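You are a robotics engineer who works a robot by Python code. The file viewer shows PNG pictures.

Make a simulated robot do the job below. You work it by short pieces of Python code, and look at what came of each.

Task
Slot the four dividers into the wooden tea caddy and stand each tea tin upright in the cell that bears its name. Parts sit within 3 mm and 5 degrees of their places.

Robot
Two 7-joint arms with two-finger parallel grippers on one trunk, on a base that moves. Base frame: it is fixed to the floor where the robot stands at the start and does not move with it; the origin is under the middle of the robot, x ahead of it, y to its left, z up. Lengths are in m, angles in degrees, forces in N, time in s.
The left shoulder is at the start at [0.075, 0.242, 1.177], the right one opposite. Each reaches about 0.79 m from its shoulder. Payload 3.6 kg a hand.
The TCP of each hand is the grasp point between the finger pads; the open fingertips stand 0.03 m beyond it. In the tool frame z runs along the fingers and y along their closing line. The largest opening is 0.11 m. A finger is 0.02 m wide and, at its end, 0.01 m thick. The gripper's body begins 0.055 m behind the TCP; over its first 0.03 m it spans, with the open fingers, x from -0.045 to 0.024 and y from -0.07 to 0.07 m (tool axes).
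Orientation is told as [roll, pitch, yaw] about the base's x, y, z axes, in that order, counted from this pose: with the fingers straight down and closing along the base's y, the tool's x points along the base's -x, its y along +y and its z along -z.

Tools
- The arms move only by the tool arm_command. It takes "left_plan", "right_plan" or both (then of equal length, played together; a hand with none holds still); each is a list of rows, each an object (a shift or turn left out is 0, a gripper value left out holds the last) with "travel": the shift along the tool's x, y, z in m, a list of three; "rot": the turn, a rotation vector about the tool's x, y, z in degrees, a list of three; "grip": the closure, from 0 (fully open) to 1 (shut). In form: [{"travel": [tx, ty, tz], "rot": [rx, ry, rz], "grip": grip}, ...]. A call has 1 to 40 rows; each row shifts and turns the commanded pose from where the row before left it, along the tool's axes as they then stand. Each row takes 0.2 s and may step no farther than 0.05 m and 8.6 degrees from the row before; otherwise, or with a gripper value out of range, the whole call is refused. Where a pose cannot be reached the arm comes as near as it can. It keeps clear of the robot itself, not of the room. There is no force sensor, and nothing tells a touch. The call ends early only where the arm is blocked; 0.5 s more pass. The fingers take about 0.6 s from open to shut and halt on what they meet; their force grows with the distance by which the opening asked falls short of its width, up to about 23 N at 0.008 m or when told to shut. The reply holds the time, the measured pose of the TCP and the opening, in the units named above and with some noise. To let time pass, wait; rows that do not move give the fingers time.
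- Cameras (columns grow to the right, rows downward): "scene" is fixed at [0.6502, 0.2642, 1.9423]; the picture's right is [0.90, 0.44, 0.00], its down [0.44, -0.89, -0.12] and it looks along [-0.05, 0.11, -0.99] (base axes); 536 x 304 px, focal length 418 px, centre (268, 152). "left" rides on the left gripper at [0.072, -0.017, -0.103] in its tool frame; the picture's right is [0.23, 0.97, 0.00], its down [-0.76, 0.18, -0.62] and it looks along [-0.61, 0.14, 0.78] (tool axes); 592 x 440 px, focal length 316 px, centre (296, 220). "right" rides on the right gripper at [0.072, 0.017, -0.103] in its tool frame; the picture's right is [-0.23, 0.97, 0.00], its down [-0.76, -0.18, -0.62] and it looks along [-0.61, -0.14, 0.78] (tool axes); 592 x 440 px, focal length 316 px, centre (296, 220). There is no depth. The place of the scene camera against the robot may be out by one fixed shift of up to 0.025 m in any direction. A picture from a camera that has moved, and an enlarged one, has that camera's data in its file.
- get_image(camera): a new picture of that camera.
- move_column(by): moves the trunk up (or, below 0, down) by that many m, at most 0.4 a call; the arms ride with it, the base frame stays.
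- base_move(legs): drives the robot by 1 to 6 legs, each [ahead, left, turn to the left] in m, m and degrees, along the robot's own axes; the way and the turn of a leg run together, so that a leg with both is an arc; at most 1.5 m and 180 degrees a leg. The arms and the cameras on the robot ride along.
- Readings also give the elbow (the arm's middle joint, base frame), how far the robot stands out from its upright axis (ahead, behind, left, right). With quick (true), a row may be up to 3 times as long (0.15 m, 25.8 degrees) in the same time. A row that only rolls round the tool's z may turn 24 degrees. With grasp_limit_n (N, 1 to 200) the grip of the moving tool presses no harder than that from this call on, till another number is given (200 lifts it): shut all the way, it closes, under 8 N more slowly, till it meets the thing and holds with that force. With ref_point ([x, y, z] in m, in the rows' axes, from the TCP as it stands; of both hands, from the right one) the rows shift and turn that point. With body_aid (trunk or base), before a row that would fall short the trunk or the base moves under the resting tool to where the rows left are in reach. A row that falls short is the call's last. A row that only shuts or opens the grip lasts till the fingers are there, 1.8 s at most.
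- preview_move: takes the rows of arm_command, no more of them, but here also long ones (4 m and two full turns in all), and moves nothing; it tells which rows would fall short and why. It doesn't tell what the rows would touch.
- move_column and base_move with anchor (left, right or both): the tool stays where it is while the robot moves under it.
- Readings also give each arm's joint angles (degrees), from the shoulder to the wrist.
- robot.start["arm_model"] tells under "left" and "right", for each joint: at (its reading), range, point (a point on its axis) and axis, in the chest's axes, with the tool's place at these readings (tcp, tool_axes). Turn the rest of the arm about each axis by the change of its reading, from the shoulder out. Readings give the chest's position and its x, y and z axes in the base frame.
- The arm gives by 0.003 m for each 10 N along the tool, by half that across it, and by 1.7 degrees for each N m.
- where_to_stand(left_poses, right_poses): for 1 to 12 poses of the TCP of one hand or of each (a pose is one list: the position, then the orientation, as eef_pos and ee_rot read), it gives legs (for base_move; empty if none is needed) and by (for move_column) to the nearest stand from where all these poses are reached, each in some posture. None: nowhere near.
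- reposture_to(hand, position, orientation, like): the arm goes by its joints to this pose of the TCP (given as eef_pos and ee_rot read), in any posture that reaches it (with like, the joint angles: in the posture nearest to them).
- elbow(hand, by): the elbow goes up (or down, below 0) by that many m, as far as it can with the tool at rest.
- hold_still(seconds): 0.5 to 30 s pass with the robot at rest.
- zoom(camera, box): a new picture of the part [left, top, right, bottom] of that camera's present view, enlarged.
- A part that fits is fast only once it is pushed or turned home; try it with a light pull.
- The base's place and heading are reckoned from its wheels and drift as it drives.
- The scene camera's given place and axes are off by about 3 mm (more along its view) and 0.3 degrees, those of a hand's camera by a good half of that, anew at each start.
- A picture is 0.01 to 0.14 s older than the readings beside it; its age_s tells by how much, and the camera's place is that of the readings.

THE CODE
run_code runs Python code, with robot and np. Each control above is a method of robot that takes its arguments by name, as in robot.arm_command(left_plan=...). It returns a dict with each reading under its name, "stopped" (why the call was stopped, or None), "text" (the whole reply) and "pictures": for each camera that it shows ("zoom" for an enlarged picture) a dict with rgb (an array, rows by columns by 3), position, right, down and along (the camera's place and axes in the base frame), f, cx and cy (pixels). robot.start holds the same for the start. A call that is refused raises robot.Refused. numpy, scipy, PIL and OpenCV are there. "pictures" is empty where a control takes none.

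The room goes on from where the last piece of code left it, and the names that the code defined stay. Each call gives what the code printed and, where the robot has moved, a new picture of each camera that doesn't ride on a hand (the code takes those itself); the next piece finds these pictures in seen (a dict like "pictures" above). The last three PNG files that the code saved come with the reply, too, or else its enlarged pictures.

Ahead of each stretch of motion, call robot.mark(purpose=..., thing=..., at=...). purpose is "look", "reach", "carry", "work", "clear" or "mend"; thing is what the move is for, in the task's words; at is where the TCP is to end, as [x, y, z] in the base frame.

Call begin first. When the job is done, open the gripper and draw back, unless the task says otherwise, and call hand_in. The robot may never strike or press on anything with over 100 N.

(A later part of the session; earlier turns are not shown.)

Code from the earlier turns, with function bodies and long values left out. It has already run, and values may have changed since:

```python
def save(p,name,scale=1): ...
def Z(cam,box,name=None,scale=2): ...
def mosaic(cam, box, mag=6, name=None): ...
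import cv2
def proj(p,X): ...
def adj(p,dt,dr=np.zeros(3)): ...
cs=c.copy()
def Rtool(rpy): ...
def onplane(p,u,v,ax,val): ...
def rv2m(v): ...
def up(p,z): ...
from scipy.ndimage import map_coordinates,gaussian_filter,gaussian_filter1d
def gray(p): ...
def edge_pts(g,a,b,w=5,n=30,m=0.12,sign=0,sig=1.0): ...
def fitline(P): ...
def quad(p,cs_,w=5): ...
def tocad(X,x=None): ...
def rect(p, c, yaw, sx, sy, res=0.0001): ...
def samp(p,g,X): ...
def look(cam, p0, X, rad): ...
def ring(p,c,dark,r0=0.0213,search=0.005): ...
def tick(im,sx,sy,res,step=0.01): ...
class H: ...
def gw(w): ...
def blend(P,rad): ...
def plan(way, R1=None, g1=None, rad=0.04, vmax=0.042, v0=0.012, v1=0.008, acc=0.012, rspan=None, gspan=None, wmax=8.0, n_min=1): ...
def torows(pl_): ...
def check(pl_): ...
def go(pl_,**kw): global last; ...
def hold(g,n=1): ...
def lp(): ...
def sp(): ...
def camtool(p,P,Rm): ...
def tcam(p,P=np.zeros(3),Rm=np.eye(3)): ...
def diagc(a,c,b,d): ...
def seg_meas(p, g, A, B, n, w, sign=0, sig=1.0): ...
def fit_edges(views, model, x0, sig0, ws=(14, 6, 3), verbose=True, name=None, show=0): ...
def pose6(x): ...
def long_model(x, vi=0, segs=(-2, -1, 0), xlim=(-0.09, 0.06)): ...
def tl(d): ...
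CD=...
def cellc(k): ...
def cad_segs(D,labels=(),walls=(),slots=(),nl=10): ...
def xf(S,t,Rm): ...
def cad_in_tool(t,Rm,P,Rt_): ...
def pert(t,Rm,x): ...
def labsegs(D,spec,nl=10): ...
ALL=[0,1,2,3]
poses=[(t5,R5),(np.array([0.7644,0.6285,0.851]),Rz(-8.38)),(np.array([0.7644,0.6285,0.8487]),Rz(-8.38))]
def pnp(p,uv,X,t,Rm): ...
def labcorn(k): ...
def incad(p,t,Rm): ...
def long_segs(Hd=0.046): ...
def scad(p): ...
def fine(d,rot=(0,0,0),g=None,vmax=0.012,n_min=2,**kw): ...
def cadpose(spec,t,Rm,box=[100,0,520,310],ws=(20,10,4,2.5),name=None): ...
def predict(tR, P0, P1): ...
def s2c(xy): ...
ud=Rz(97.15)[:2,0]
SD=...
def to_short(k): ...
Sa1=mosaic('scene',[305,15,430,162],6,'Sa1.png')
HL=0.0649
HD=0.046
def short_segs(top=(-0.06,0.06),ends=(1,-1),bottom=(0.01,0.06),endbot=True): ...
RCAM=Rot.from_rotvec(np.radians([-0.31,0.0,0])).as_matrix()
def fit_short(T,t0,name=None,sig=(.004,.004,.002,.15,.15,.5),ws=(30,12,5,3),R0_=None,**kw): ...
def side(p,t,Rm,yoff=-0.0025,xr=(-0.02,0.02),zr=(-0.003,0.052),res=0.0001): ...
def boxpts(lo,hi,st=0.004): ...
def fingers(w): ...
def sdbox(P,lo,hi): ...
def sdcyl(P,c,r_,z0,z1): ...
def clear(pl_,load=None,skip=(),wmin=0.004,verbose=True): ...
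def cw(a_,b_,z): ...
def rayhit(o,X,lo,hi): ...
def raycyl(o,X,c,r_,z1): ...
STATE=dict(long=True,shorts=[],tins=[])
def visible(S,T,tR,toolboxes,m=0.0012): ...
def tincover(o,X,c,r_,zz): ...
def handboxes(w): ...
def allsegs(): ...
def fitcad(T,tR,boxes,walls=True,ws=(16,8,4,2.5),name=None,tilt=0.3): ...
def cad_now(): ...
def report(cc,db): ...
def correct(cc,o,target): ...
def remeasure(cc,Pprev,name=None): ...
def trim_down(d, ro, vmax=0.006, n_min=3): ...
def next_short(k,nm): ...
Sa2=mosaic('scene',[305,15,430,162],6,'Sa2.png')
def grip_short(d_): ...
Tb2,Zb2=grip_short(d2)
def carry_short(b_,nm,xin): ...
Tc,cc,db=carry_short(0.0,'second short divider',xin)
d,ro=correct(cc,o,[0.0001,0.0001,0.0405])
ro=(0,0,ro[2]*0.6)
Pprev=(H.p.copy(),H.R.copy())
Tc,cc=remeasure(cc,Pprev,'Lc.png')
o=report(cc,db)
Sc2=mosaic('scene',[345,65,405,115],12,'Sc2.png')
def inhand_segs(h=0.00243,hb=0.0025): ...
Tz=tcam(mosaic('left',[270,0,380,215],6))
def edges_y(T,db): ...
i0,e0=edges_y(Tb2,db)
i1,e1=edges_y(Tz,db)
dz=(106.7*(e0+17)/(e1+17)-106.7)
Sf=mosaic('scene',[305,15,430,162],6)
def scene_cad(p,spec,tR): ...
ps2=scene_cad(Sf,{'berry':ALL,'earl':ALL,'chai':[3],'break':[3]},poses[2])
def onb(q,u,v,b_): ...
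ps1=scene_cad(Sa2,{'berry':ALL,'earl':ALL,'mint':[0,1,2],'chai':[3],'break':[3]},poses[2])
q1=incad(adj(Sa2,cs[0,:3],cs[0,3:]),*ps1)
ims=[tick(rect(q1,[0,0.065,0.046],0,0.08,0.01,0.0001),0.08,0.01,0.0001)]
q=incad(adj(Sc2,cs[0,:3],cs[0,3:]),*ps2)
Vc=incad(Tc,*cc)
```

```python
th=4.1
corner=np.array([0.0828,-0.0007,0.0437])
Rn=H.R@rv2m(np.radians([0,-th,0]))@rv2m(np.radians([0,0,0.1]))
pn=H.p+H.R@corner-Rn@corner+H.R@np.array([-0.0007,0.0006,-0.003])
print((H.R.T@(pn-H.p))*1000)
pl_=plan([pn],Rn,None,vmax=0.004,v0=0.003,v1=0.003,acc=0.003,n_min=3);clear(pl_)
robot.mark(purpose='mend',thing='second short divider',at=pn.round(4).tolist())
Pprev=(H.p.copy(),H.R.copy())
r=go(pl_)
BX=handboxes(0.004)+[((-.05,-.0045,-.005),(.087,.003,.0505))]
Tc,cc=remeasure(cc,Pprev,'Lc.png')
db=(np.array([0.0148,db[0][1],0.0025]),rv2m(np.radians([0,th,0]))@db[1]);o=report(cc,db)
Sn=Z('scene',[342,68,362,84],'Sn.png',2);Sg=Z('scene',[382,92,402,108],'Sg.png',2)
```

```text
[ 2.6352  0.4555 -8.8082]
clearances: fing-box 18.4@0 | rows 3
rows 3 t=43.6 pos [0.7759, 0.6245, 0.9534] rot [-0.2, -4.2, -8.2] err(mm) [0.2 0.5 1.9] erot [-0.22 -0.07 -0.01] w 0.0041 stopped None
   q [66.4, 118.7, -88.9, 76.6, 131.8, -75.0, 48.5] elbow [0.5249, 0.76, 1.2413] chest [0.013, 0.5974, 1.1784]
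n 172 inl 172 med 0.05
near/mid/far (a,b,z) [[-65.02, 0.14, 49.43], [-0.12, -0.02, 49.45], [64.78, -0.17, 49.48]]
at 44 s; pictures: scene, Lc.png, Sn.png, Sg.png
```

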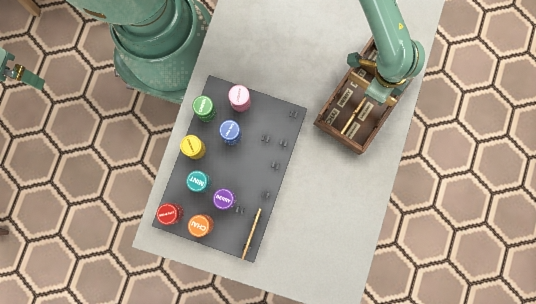

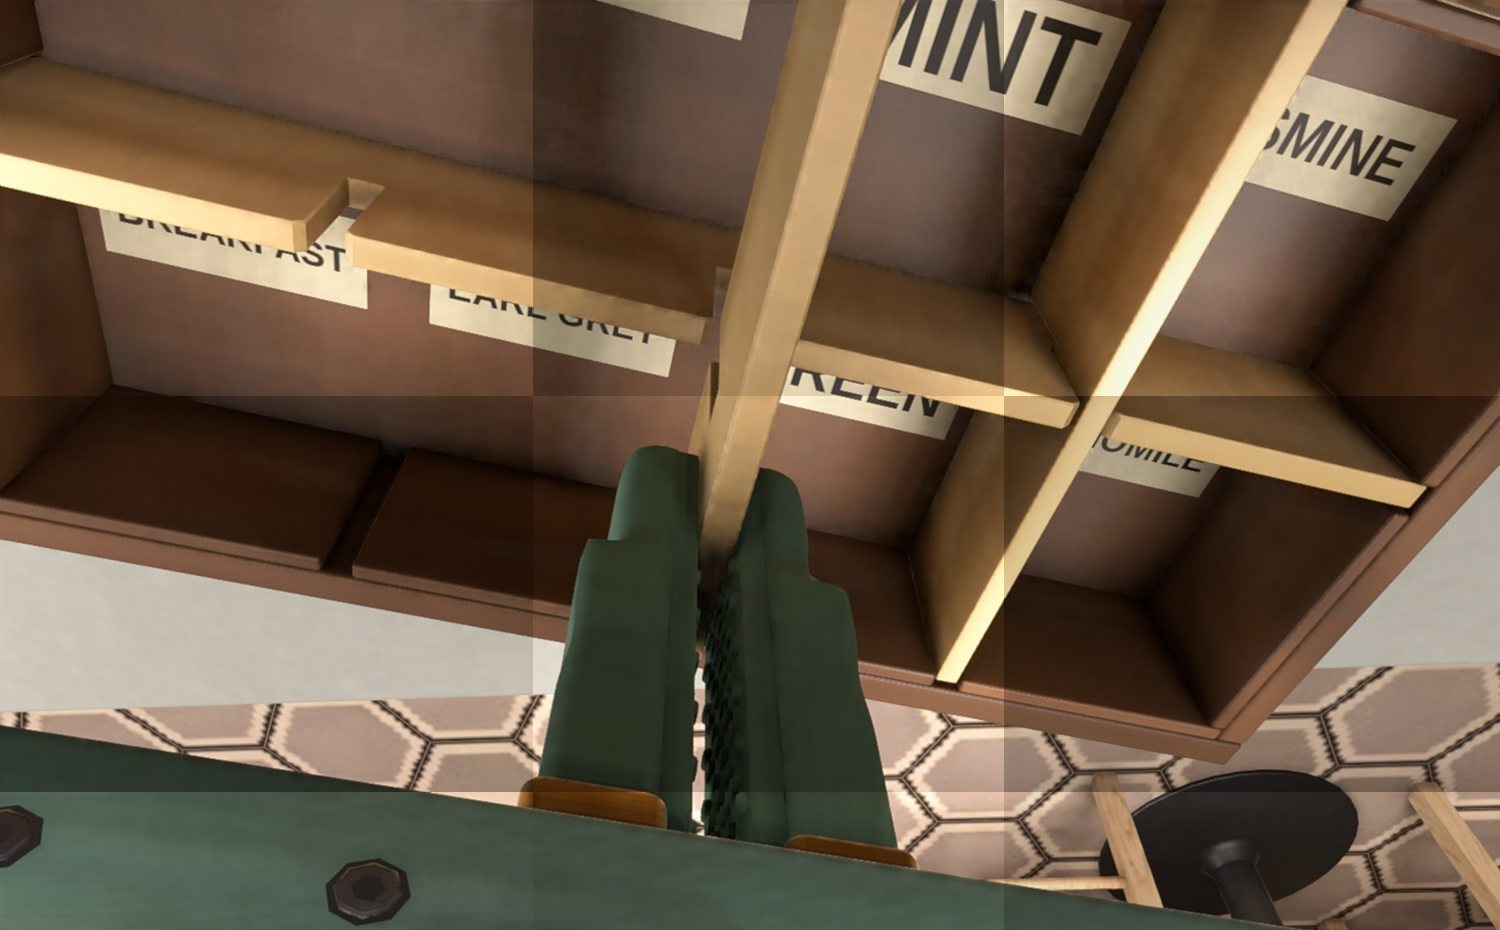

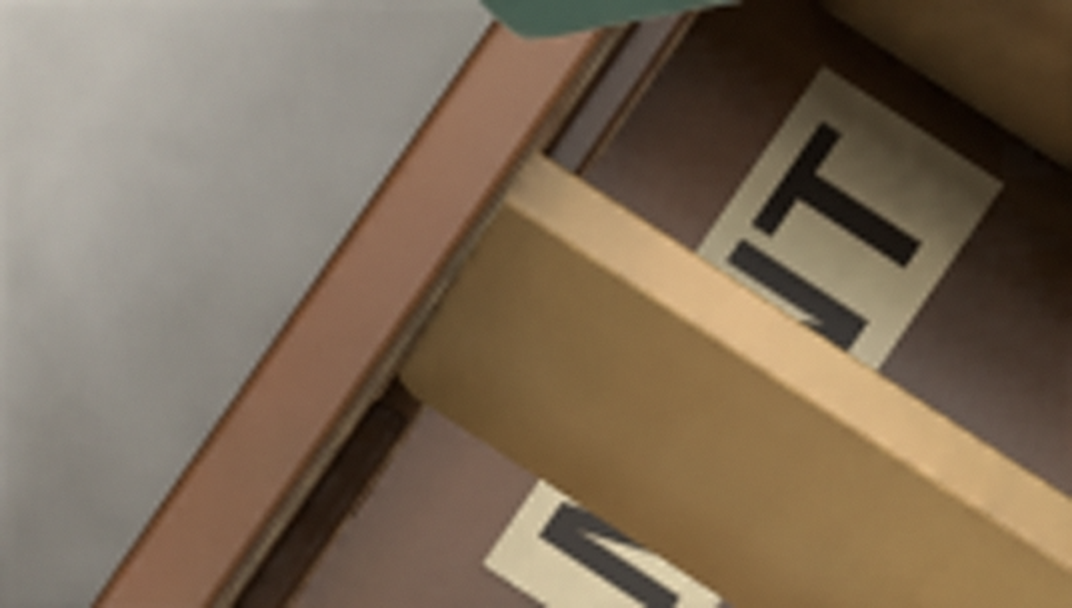

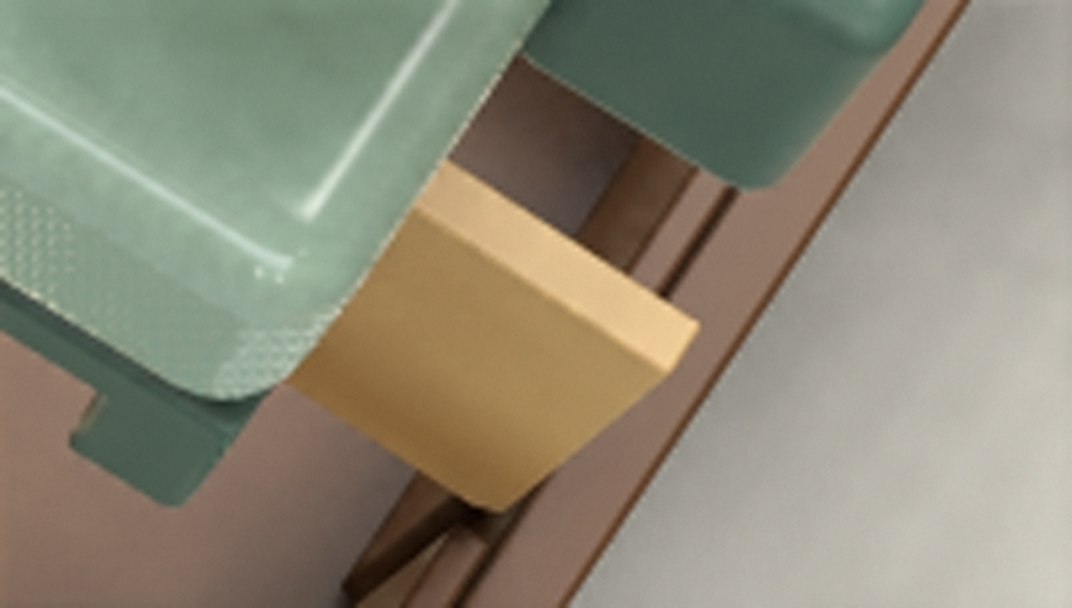

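```python
def bplane(q,b_,ar,zr,res=0.00005):
    xs=np.arange(ar[0],ar[1],res);zs=np.arange(zr[1],zr[0],-res*2);G=np.stack(np.meshgrid(xs,zs),-1)
    X=np.stack([G[...,0],np.full(G.shape[:2],b_),G[...,1]],-1);uv=proj(q,X).astype(np.float32)-.5
    im=cv2.remap(q['rgb'],uv[...,0],uv[...,1],cv2.INTER_CUBIC);im=np.clip(im*1.3,0,255).astype(np.uint8)
    for a_ in np.arange(np.ceil(ar[0]*1000),ar[1]*1000):
        u=int((a_/1000-ar[0])/res);cv2.line(im,(u,0),(u,6),(255,0,0),1);cv2.line(im,(u,im.shape[0]-6),(u,im.shape[0]),(255,0,0),1)
        if a_%2==0: cv2.putText(im,f"{a_:.0f}",(u-12,18),0,0.4,(255,0,0),1)
    for z_ in np.arange(np.ceil(zr[0]*200)*5,zr[1]*1000,5):
        v=int((zr[1]-z_/1000)/res/2);cv2.line(im,(0,v),(8,v),(255,0,0),1);cv2.putText(im,f"{z_:.0f}",(10,v+4),0,0.4,(255,0,0),1)
    return im
def ends_view(Sn,Sg,b_,ps):
    qn=incad(adj(Sn,cs[0,:3],cs[0,3:]),*ps);qg=incad(adj(Sg,cs[0,:3],cs[0,3:]),*ps)
    save(np.hstack([bplane(qn,b_,(-0.075,-0.05),(0.03,0.115)),bplane(qg,b_,(0.05,0.075),(0.03,0.115))]),'ends.png')
ps2=scene_cad(mosaic('scene',[305,15,430,162],6),{'berry':ALL,'earl':ALL,'chai':[3],'break':[3]},poses[2])
ends_view(Sn,Sg,-0.0025,ps2)
Tz=tcam(mosaic('left',[270,0,380,215],6));Vz=incad(Tz,*cc)
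save(tick(rect(Vz,[-0.03,0,0.0955],0,0.035,0.012,0.00005),0.035,0.012,0.00005),'dv.png')
```

```text
n 140 inl 140 med 0.06
caddy moved [-0.3132 -0.027 ] 0.1060400748018233
at 44 s; pictures: ends.png, dv.png
```

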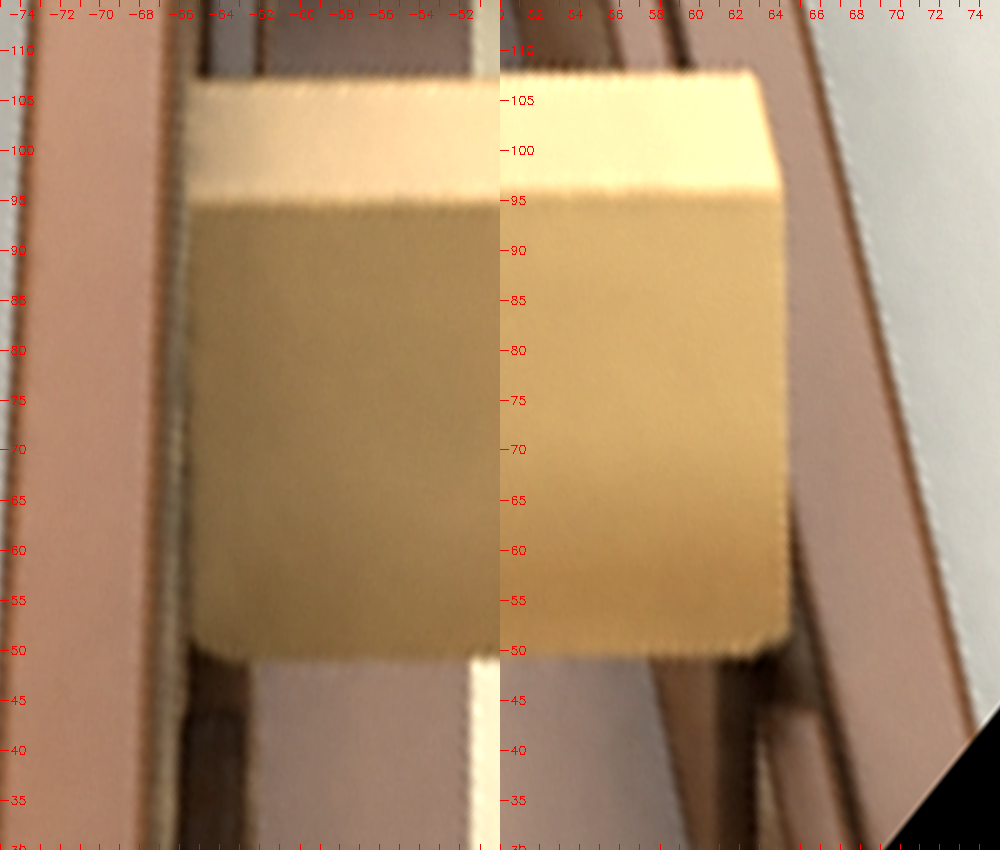

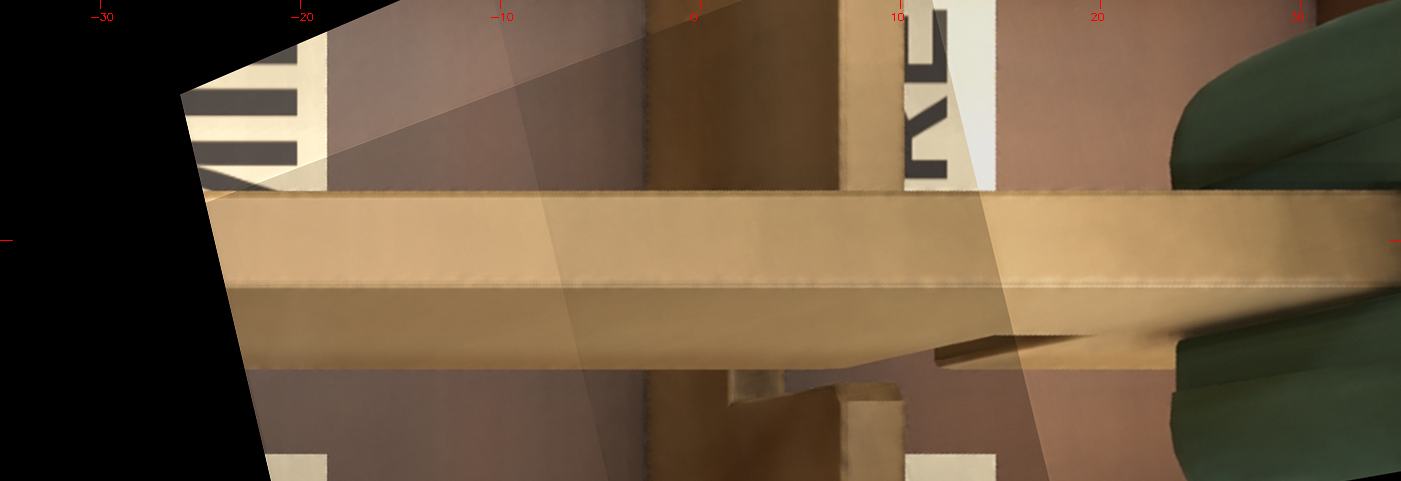

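```python
def cad_step(cc,da,db_,dz,ns=3,rot=(0,0,0)):
    Rc=H.R@cc[1];p1=H.p+Rc@np.array([da,db_,0]);Rn=H.R@rv2m(np.radians(rot))
    return [(p1+Rc@np.array([0,0,dz*i/ns]),Rn,H.g) for i in range(ns+1)]
robot.mark(purpose='carry',thing='second short divider',at=(H.p-[0,0,0.05]).round(4).tolist())
Pprev=(H.p.copy(),H.R.copy())
r=go(cad_step(cc,0.0007,0.0001,-0.008,3))
Tc,cc=remeasure(cc,Pprev);o=report(cc,db)
Sn=Z('scene',[342,68,362,84]);Sg=Z('scene',[382,94,402,110]);ends_view(Sn,Sg,o[1,1]-0.0025,ps2)
Tz=tcam(mosaic('left',[270,0,380,215],6));Vz=incad(Tz,*cc)
save(tick(rect(Vz,[-0.03,0,o[1,2]+0.046],0,0.035,0.012,0.00005),0.035,0.012,0.00005),'dv.png')
```

```text
rows 4 t=44.7 pos [0.7765, 0.6227, 0.9454] rot [-0.1, -4.1, -8.2] err(mm) [ 0.1 -1.4  1.9] erot [-0.11  0.02 -0.  ] w 0.0041 stopped None
   q [66.6, 118.0, -90.1, 76.1, 131.5, -73.8, 48.1] elbow [0.5279, 0.7594, 1.2416] chest [0.0129, 0.5975, 1.1784]
n 178 inl 178 med 0.06
near/mid/far (a,b,z) [[-64.72, -0.5, 41.68], [0.18, -0.64, 41.61], [65.08, -0.77, 41.54]]
at 45 s; pictures: scene, ends.png, dv.png
```

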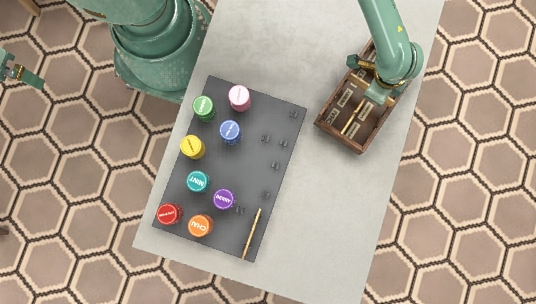

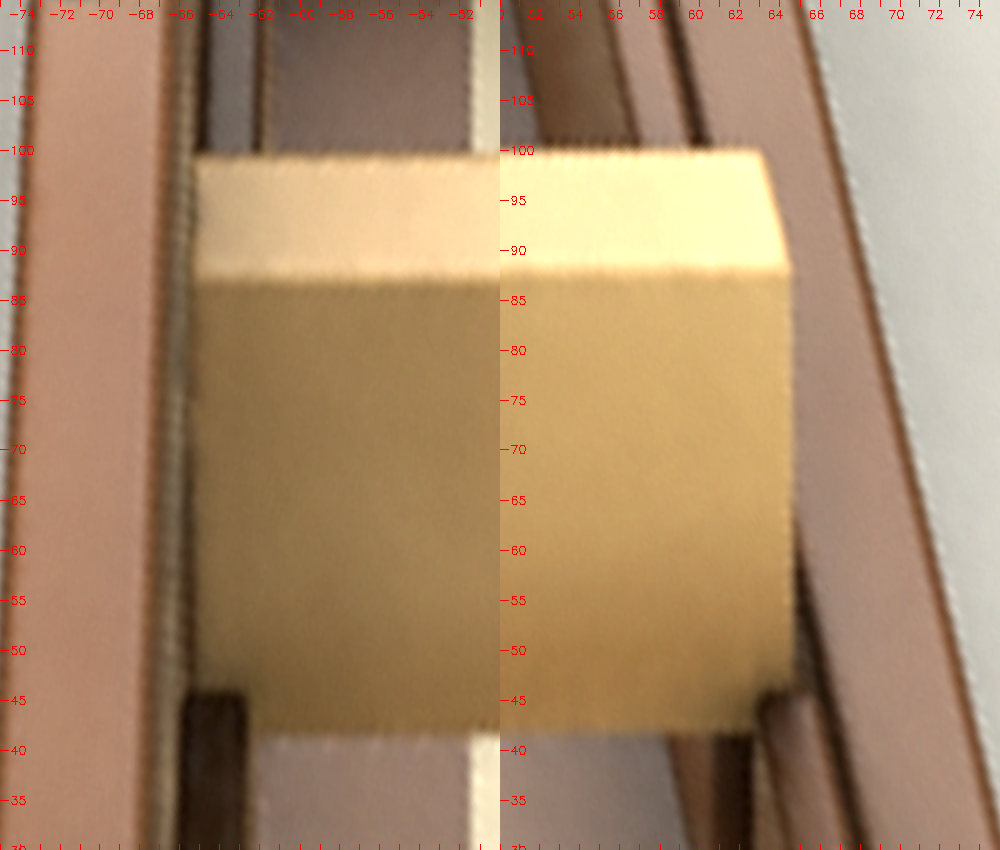

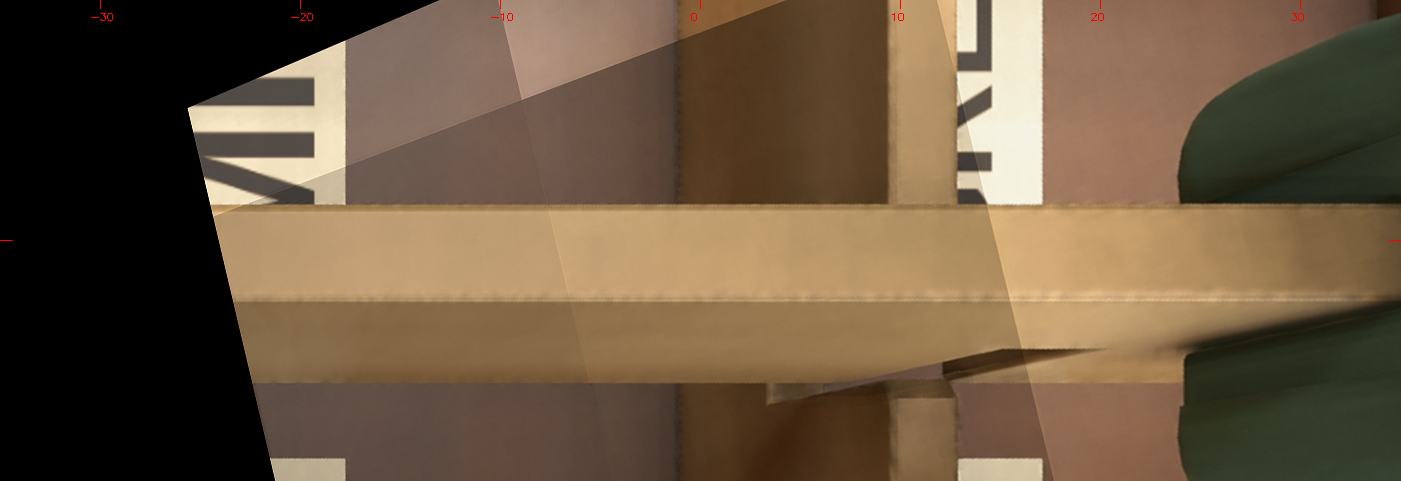

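```python
def slide(cc,da,db_,dz):
    Rc=H.R@cc[1];p1=H.p+Rc@np.array([da,db_,0])
    return [(p1+Rc@np.array([0,0,dz*f]),H.R,H.g) for f in (0.1,0.28,0.5,0.72,0.9,1.0)]
pl_=slide(cc,0.0004,0.0004,-0.0434);clear(pl_)
Pprev=(H.p.copy(),H.R.copy())
r=go(pl_)
Tc,cc=remeasure(cc,Pprev,'Lc.png');o=report(cc,db)
Sc2=mosaic('scene',[340,60,410,120],12,'Sc2.png')
```

```text
clearances: fing-box -25.5@5, body-board 7.2@5 | rows 6
rows 6 t=46.2 pos [0.7765, 0.6239, 0.9038] rot [-0.3, -4.1, -8.2] err(mm) [-0.5 -0.8  3.7] erot [-0.3   0.04 -0.01] w 0.0041 stopped None
   q [68.5, 114.6, -97.7, 74.0, 130.8, -66.6, 44.5] elbow [0.5368, 0.7486, 1.2234] chest [0.0125, 0.5972, 1.1785]
n 83 inl 83 med 0.05
near/mid/far (a,b,z) [[-64.68, 0.51, 0.64], [0.22, 0.33, 0.89], [65.12, 0.16, 1.14]]
at 46 s; pictures: scene, Lc.png, Sc2.png
```

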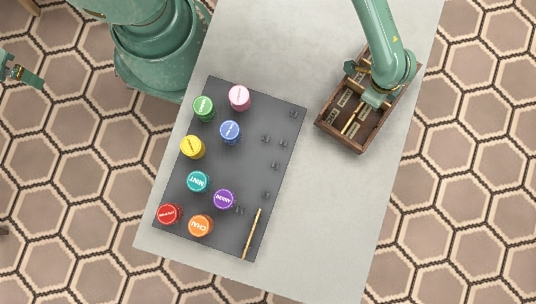

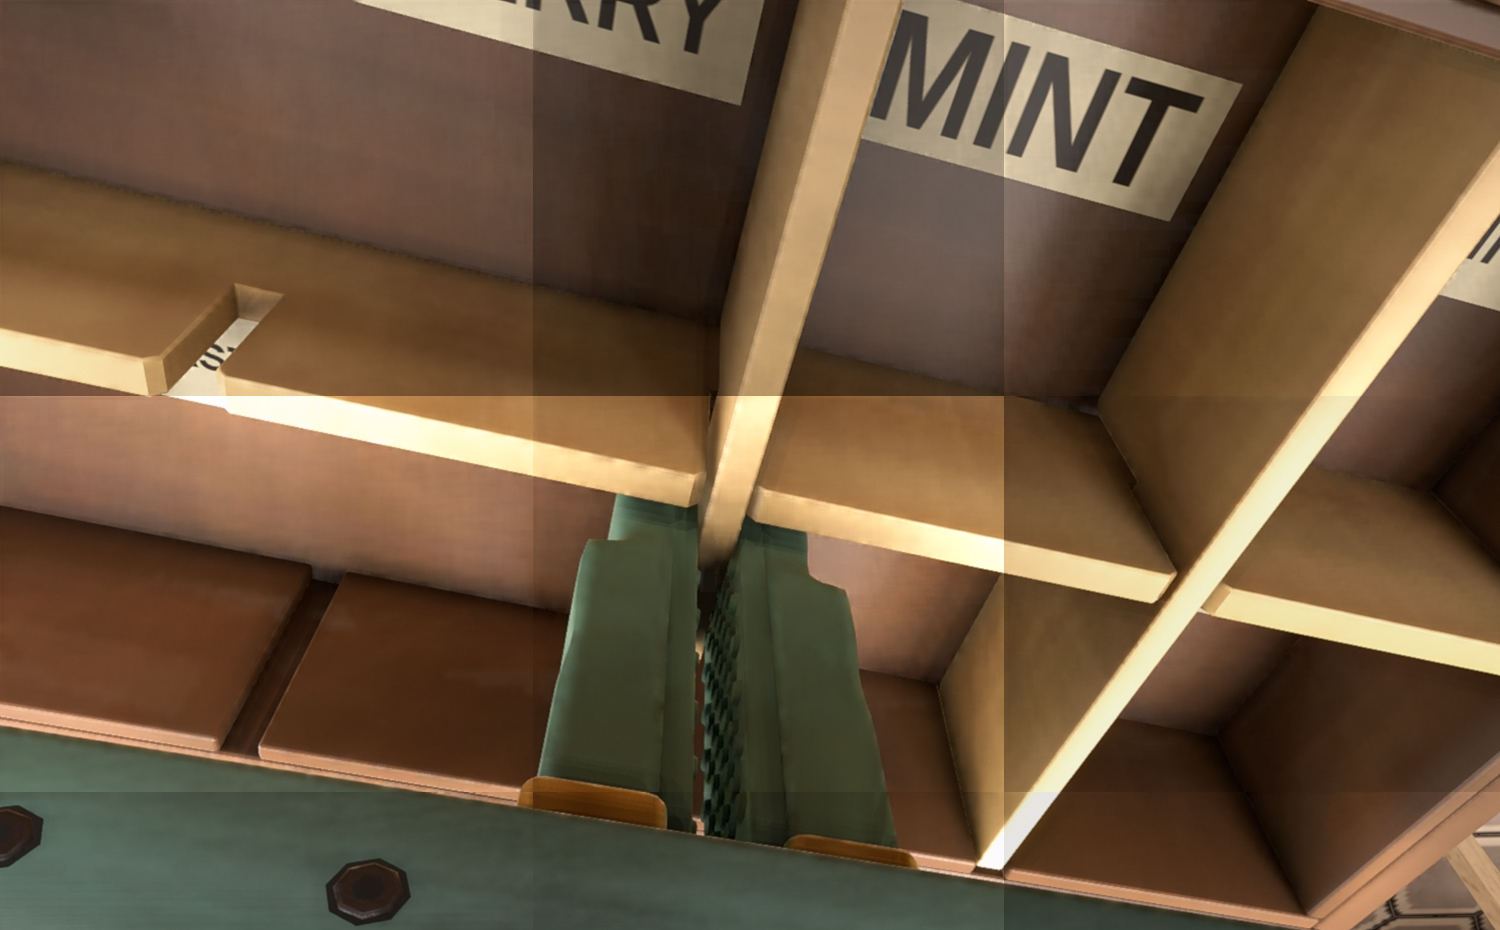

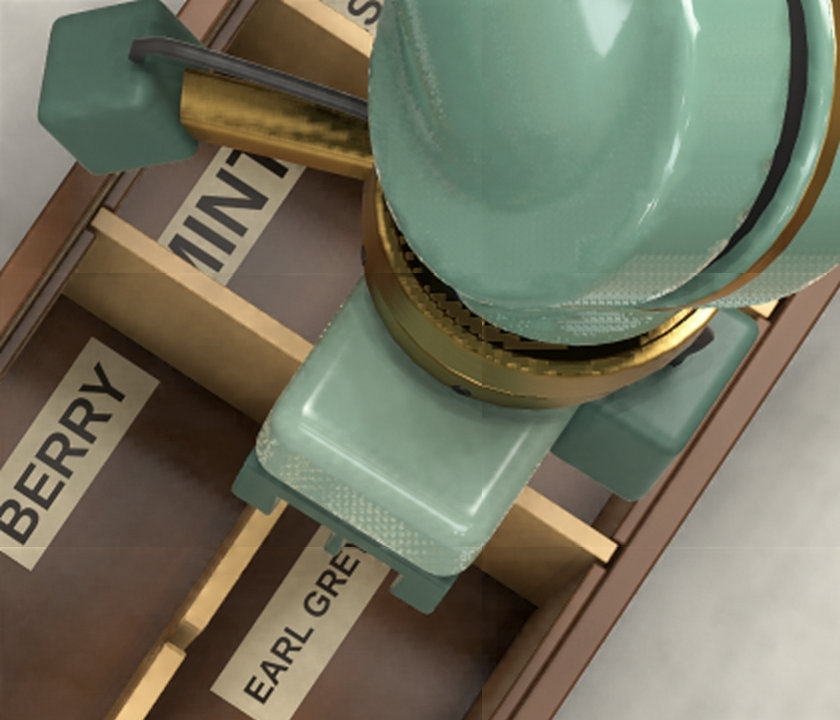

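```python
STATE['shorts']=[0.065,0.0]
k='s3';g=np.r_[SD[k]-0.0173*ud,0.9003];pre=g+[0,0,0.04]
g_=H.g;H.g=gw(0.018)
pl_=plan([up(H.p,1.03),up(pre,0.985),pre],Rtool([0,0,-82.9]),gw(0.04),rad=[0.05,0.04],rspan=(0.075,0.04),gspan=(0.1,0.05),v0=0.012,v1=0.004)
clear(pl_);H.g=g_;print(check(pl_))
P0=(H.p,H.R,H.g);H.p=g;H.R=Rtool([0,0,-82.9])
pl2=plan([up(H.p,0.99),cw(0.03,-0.2,1.03),cw(0.028,-0.064,1.0),cw(0.021,-0.064,0.957)],Rtool([0,0,-8.2]),None,rad=[0.05,0.06,0.03],rspan=(0.05,0.08))
H.p,H.R,H.g=P0
print(check([pl_[4],pl_[8],pl_[-3],pl_[-1],(g,pl_[-1][1],1)]+pl2))
```

```text
clearances: fing-box -21.2@0, body-board 11.3@0 | rows 18
left hand would fall short: row 18 (row 18: the arm is stretched; short by 0.011 m and 0.0 degrees; the last pose is in reach with the trunk moved by -0.05 m; with body_aid the robot looks for a place from which the rows are in reach)
left hand would fall short: row 4, 5, 6, 7 (row 4: the arm is stretched; short by 0.021 m and 0.0 degrees; another posture of the arm reaches the last pose; with body_aid the robot looks for a place from which the rows are in reach)
at 46 s; pictures: scene
```

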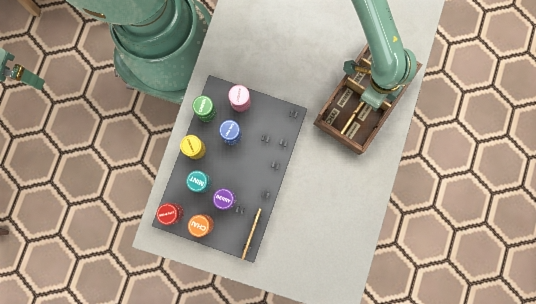

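```python
for off in (0.018,0.022,0.028):
    g=np.r_[SD[k]+off*ud,0.9003];pre=g+[0,0,0.04]
    g_=H.g;H.g=gw(0.018)
    pl_=plan([up(H.p,1.03),up(pre,0.985),pre],Rtool([0,0,-82.9]),gw(0.04),rad=[0.05,0.04],rspan=(0.075,0.04),gspan=(0.1,0.05),v0=0.012,v1=0.004)
    H.g=g_
    P0=(H.p,H.R,H.g);H.p=g+[0.003,-0.003,0];H.R=Rtool([0,0,-82.9])
    pl2=plan([up(H.p,0.975),cw(0.04,-0.2,0.985),cw(0.03,-0.065,0.985),cw(0.026,-0.065,0.957)],Rtool([0,0,-188.2]),None,rad=[0.04,0.06,0.025],rspan=(0.04,0.08))
    H.p,H.R,H.g=P0
    print(off,len(pl_),len(pl2),check(pl_+[(g+[0.003,-0.003,0],pl_[-1][1],1)]+pl2+[(cw(0.022,-0.065,0.9),pl2[-1][1],1)]) if len(pl_)+len(pl2)<39 else check(pl_[1::2]+[pl_[-1],(g+[0.003,-0.003,0],pl_[-1][1],1)]+pl2+[(cw(0.022,-0.065,0.9),pl2[-1][1],1)]))
```

```text
0.018 17 19 every row is in reach
0.022 17 19 every row is in reach
0.028 17 19 every row is in reach
at 46 s; pictures: scene
```

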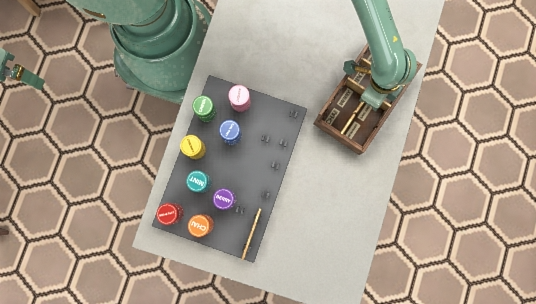

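```python
g=np.r_[SD['s3']+0.020*ud+[0.002,0],0.9003];pre=g+[0,0,0.04]
robot.mark(purpose='clear',thing='second short divider',at=[float(H.p[0]),float(H.p[1]),1.0])
go(hold(gw(0.018)))
pl_=plan([up(H.p,1.035),up(pre,0.985),pre],Rtool([0,0,-82.9]),gw(0.04),rad=[0.05,0.04],rspan=(0.075,0.04),gspan=(0.1,0.05),v0=0.012,v1=0.004)
o=clear(pl_);assert o['fing','board'][0]>0.012 if ('fing','board') in o else True
robot.mark(purpose='reach',thing='third short divider',at=g.round(4).tolist())
go(pl_)
Ta3=tcam(mosaic('left',[200,0,460,310],4))
d3=fit_short(Ta3,np.array([-0.020,-0.001,0.0436]),'fit.png')
Sa3=mosaic('scene',[305,15,430,162],6,'Sa3.png')
```

```text
rows 1 t=46.8 pos [0.7768, 0.6256, 0.9005] rot [-0.3, -4.1, -8.2] err(mm) [-0.2  0.9  0.4] erot [-0.3   0.04 -0.01] w 0.0179 stopped None
   q [68.6, 114.4, -98.0, 73.9, 130.7, -66.3, 44.4] elbow [0.535, 0.7454, 1.2259] chest [0.0129, 0.5974, 1.1784]
clearances: fing-box -21.1@0, body-board 11.4@0 | rows 17
rows 17 t=50.7 pos [0.6474, 0.1942, 0.9402] rot [0.0, -0.1, -82.7] err(mm) [-1.9  0.6 -0.1] erot [-0.1  -0.01  0.2 ] w 0.0399 stopped None
   q [74.5, 51.5, -43.9, 45.3, 101.5, -119.9, 25.4] elbow [0.5101, 0.4508, 1.1095] chest [0.014, 0.5962, 1.1793]
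n 141 inl 97 med 0.46
divider in tool [-19.67   0.06  41.48] [-0.5  -0.49  0.  ]
at 51 s; pictures: scene, fit.png, Sa3.png
```

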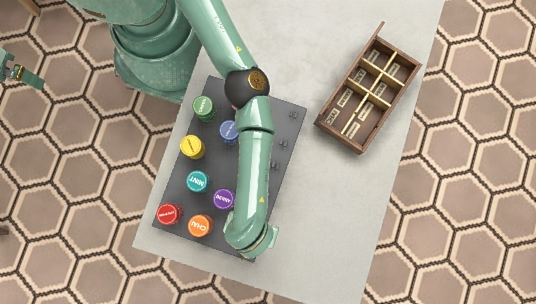

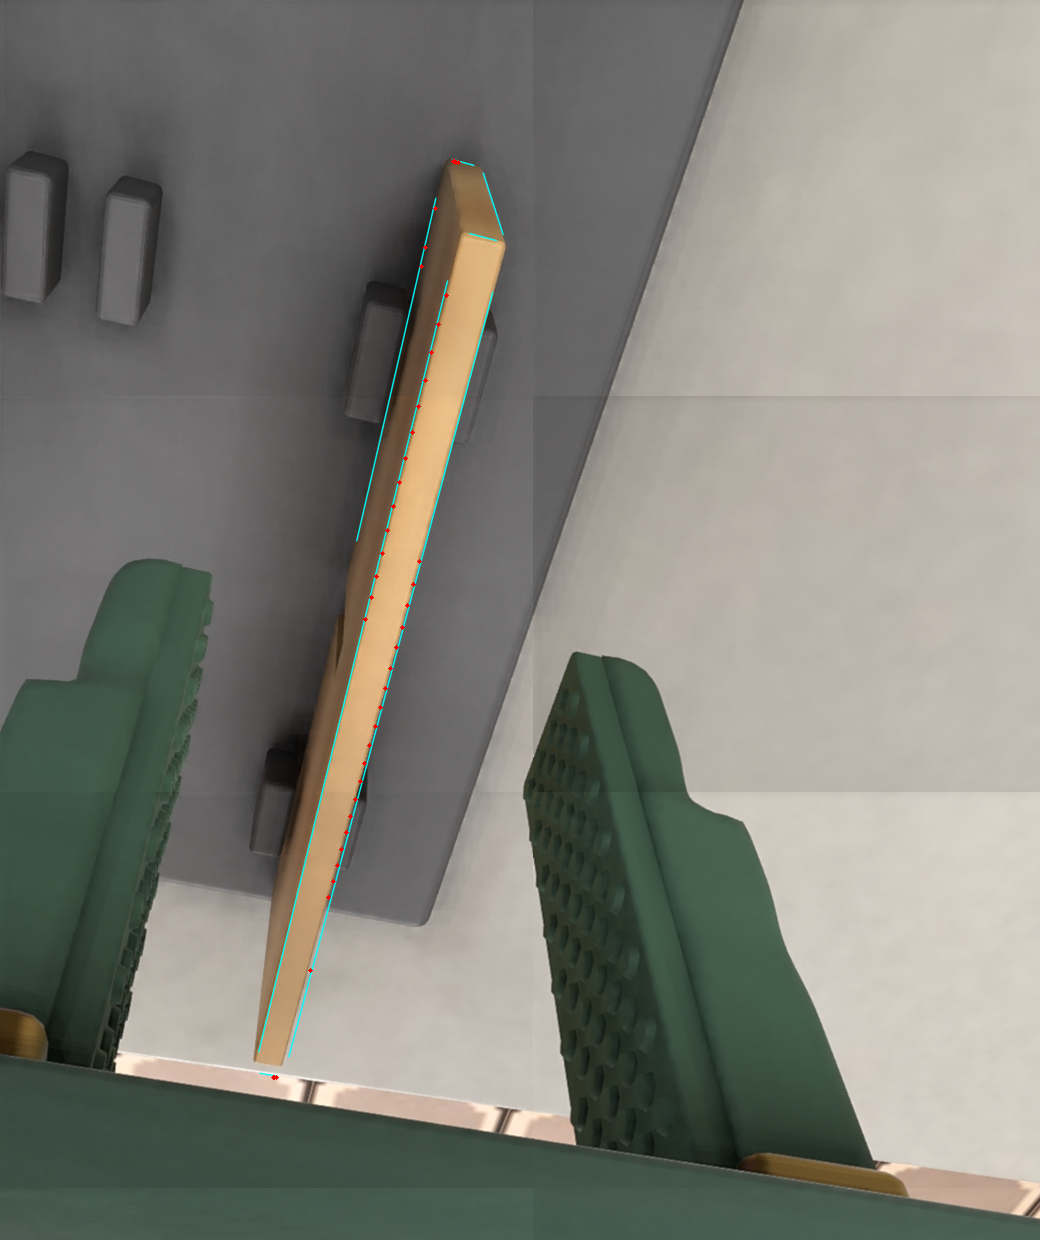

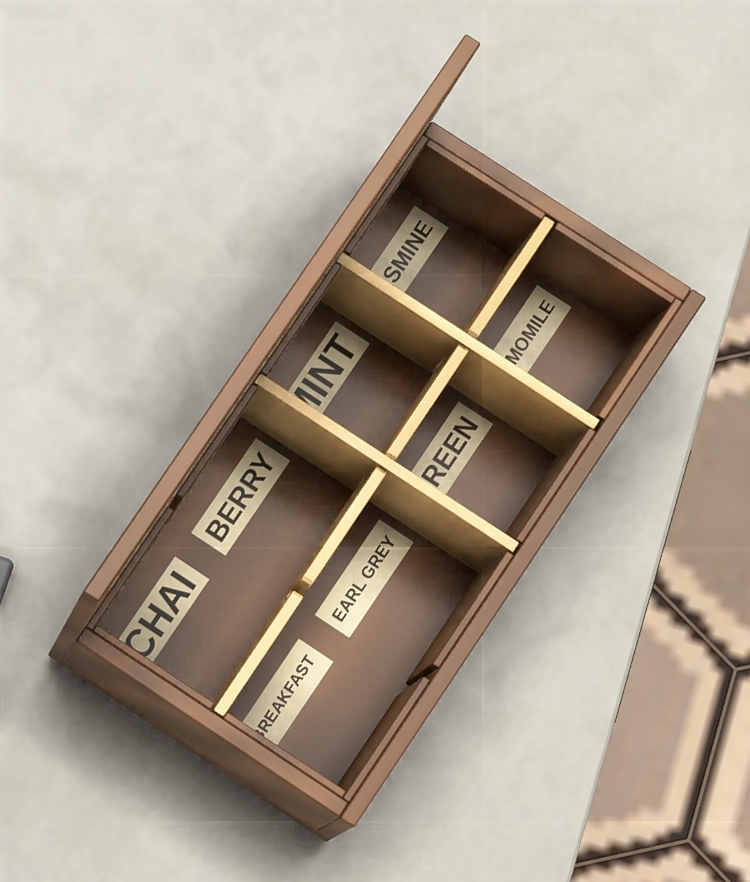

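```python
def short_segs(top=(-0.06,0.06),ends=(1,-1),bottom=(0.01,0.06),endbot=True):
    V=lambda *a:np.array(a,float);h=0.00243
    S=[(V(top[0],-h,0),V(top[1],-h,0),40,V(0,0,0)),(V(top[0],h,0),V(top[1],h,0),40,None)]
    if -1 in ends: S.append((V(-HL,-h*.6,0),V(-HL,h*.6,0),12,None))
    if 1 in ends: S.append((V(HL,-h*.6,0),V(HL,h*.6,0),12,V(0,0,0)))
    if endbot: S+=[(V(HL,-h*.6,HD-.0015),V(HL,h*.6,HD-.0015),12,V(0,0,0)),(V(HL,h,0.004),V(HL,h,HD-.004),16,V(HL,0,0.02))]
    if bottom: S.append((V(bottom[0],-.0025,HD),V(bottom[1],-.0025,HD),20,V(0,0,0)))
    return S
d3=fit_short(Ta3,np.array([-0.0198,0.0,0.0445]),'fit.png',ws=(6,4,3))
dd=d3[0]-np.array([-0.0205,-0.0008,0.0037]);print(dd)
assert 0.037<dd[2]<0.044
pl_=plan([tl([dd[0],dd[1],0.02]),tl(dd)],None,gw(0.016),rad=0.01,vmax=0.02,v0=0.008,v1=0.004,acc=0.008)
pl_+=[(pl_[-1][0],pl_[-1][1],1.0)]
go(pl_)
Tb3=tcam(mosaic('left',[200,0,460,310],4))
db=fit_short(Tb3,np.array([-0.0205,-0.0008,0.0037]),'fit2.png',sig=(.002,.002,.0007,.15,.1,.5),ws=(12,6,3),top=(0.032,0.06),ends=(1,),bottom=(0.04,0.06))
```

```text
n 151 inl 121 med 0.32
divider in tool [-20.03   0.27  43.78] [-0.3  -0.17  0.12]
[0.0005 0.0011 0.0401]
rows 5 t=52.3 pos [0.6511, 0.195, 0.9008] rot [-0.2, 0.2, -82.7] err(mm) [0.8 0.8 0.6] erot [0.17 0.22 0.2 ] w 0.0038 stopped None
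   q [72.0, 49.2, -43.8, 40.0, 96.9, -112.6, 18.9] elbow [0.5074, 0.4434, 1.0971] chest [0.0138, 0.5962, 1.1793]
n 139 inl 133 med 0.23
divider in tool [-19.91  -0.5    4.99] [-0.08 -0.18  0.05]
at 52 s; pictures: scene, fit.png, fit2.png
```

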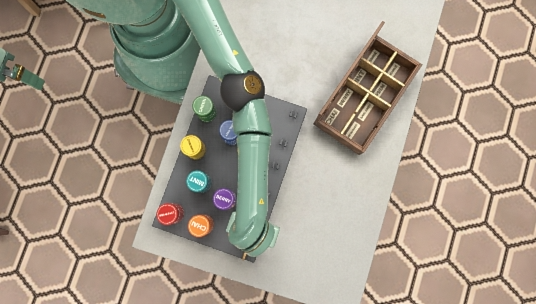

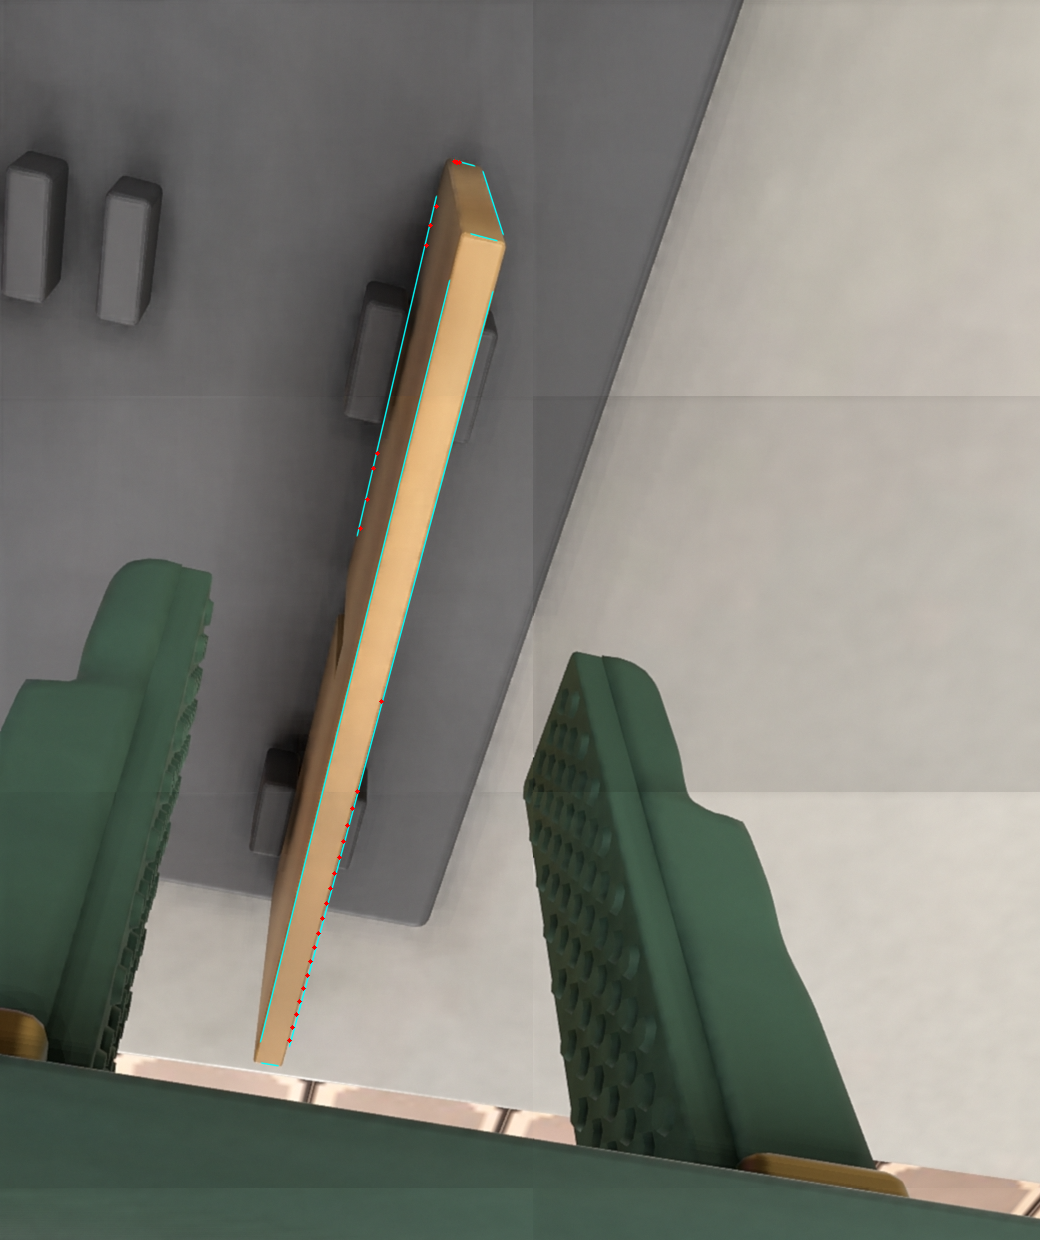

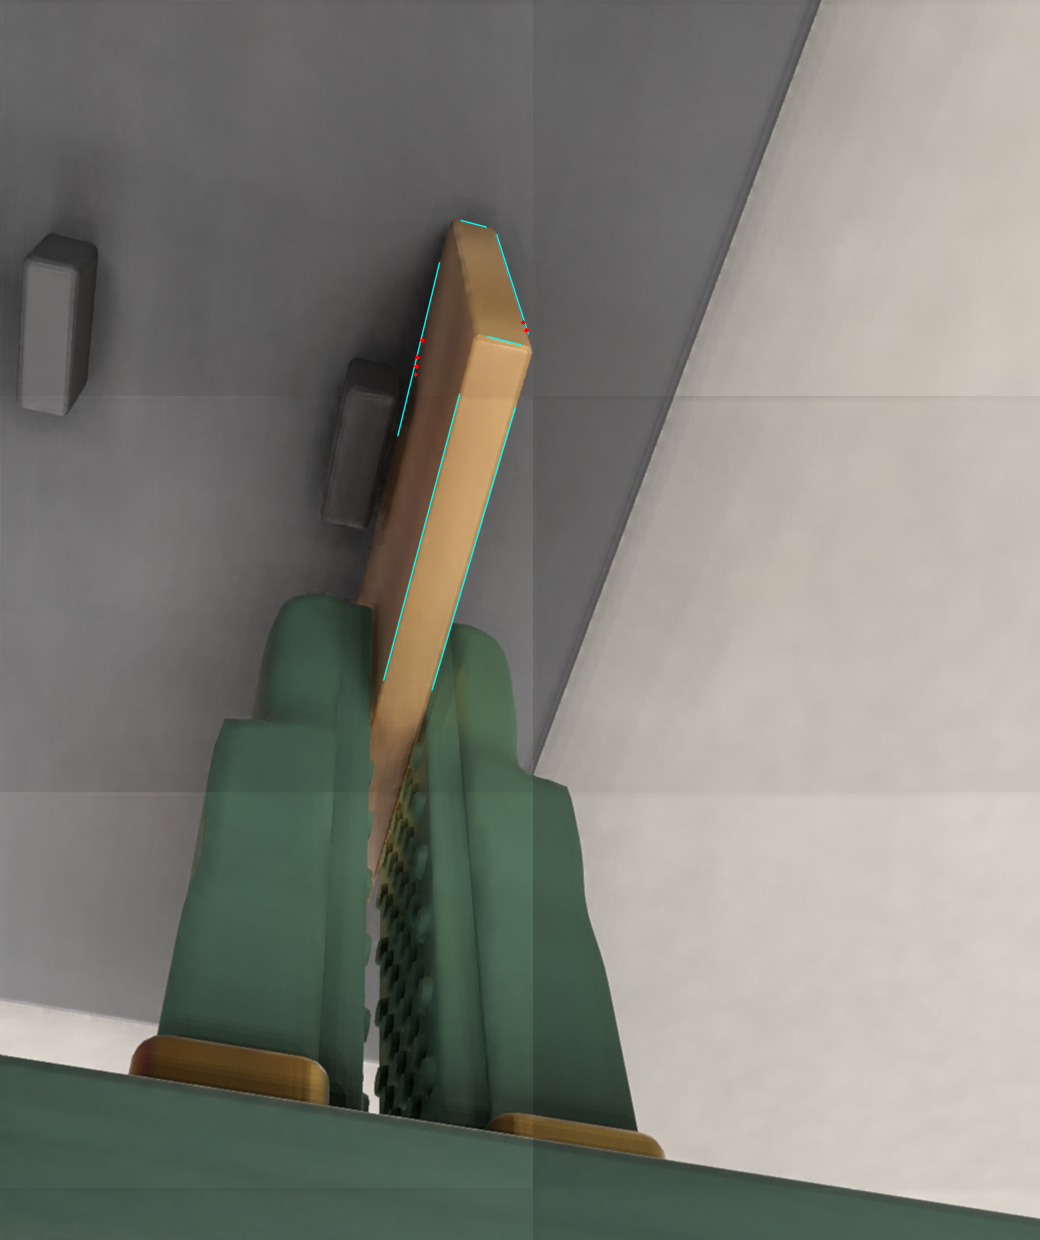

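```python
xin=-0.0199
LOAD3=boxpts((xin-HL,-.0032,.004),(xin+HL,.0019,.051))
tgt=cw(0.0253,-0.0656,0.9575)
pl_=plan([up(H.p,0.975),cw(0.04,-0.2,0.985),cw(0.034,-0.0656,0.985),tgt],Rtool([0,0,-188.15]),None,rad=[0.045,0.06,0.027],rspan=(0.04,0.09),v0=0.008,v1=0.004,acc=0.01)
o=clear(pl_,LOAD3);assert min(v for (a_,b_),(v,i) in o.items())>0.004
robot.mark(purpose='carry',thing='third short divider',at=cw(0.02,-0.0656,0.901).round(4).tolist())
go(pl_)
BX=handboxes(0.004)+[((-.087,-.0045,.002),(.047,.003,.052))]
Tc=tcam(mosaic('left',[60,0,560,310],3))
cc=fitcad(Tc,cad_now(),BX,walls=False,ws=(24,10,4,2.5),name='fit.png')
db=fit_short(Tc,db[0],'fit2.png',sig=(.002,.002,.0003,.15,.1,.5),ws=(6,3),top=(0.032,0.06),ends=(1,),bottom=(0.04,0.06),R0_=RCAM);o=report(cc,db)
Sc2=mosaic('scene',[320,75,410,145],10,'Sc2.png')
```

```text
clearances: load-board 6.4@19, load-box 8.5@19, body-berry 26.5@0 | rows 20
rows 20 t=56.7 pos [0.7763, 0.5551, 0.9616] rot [0.0, 0.2, 172.0] err(mm) [-1.1 -0.7  4.1] erot [-0.03 -0.2   0.15] w 0.0038 stopped None
   q [42.6, 111.5, -70.3, 70.6, 142.5, -77.5, -128.7] elbow [0.5462, 0.6982, 1.2535] chest [0.014, 0.5965, 1.1793]
n 254 inl 254 med 0.06
n 140 inl 135 med 0.19
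divider in tool [-19.82  -0.53   4.46] [-0.27 -0.13 -0.22]
near/mid/far (a,b,z) [[70.69, -67.43, 56.2], [5.79, -67.86, 55.98], [-59.11, -68.29, 55.75]]
at 57 s; pictures: scene, fit.png, fit2.png, Sc2.png
```

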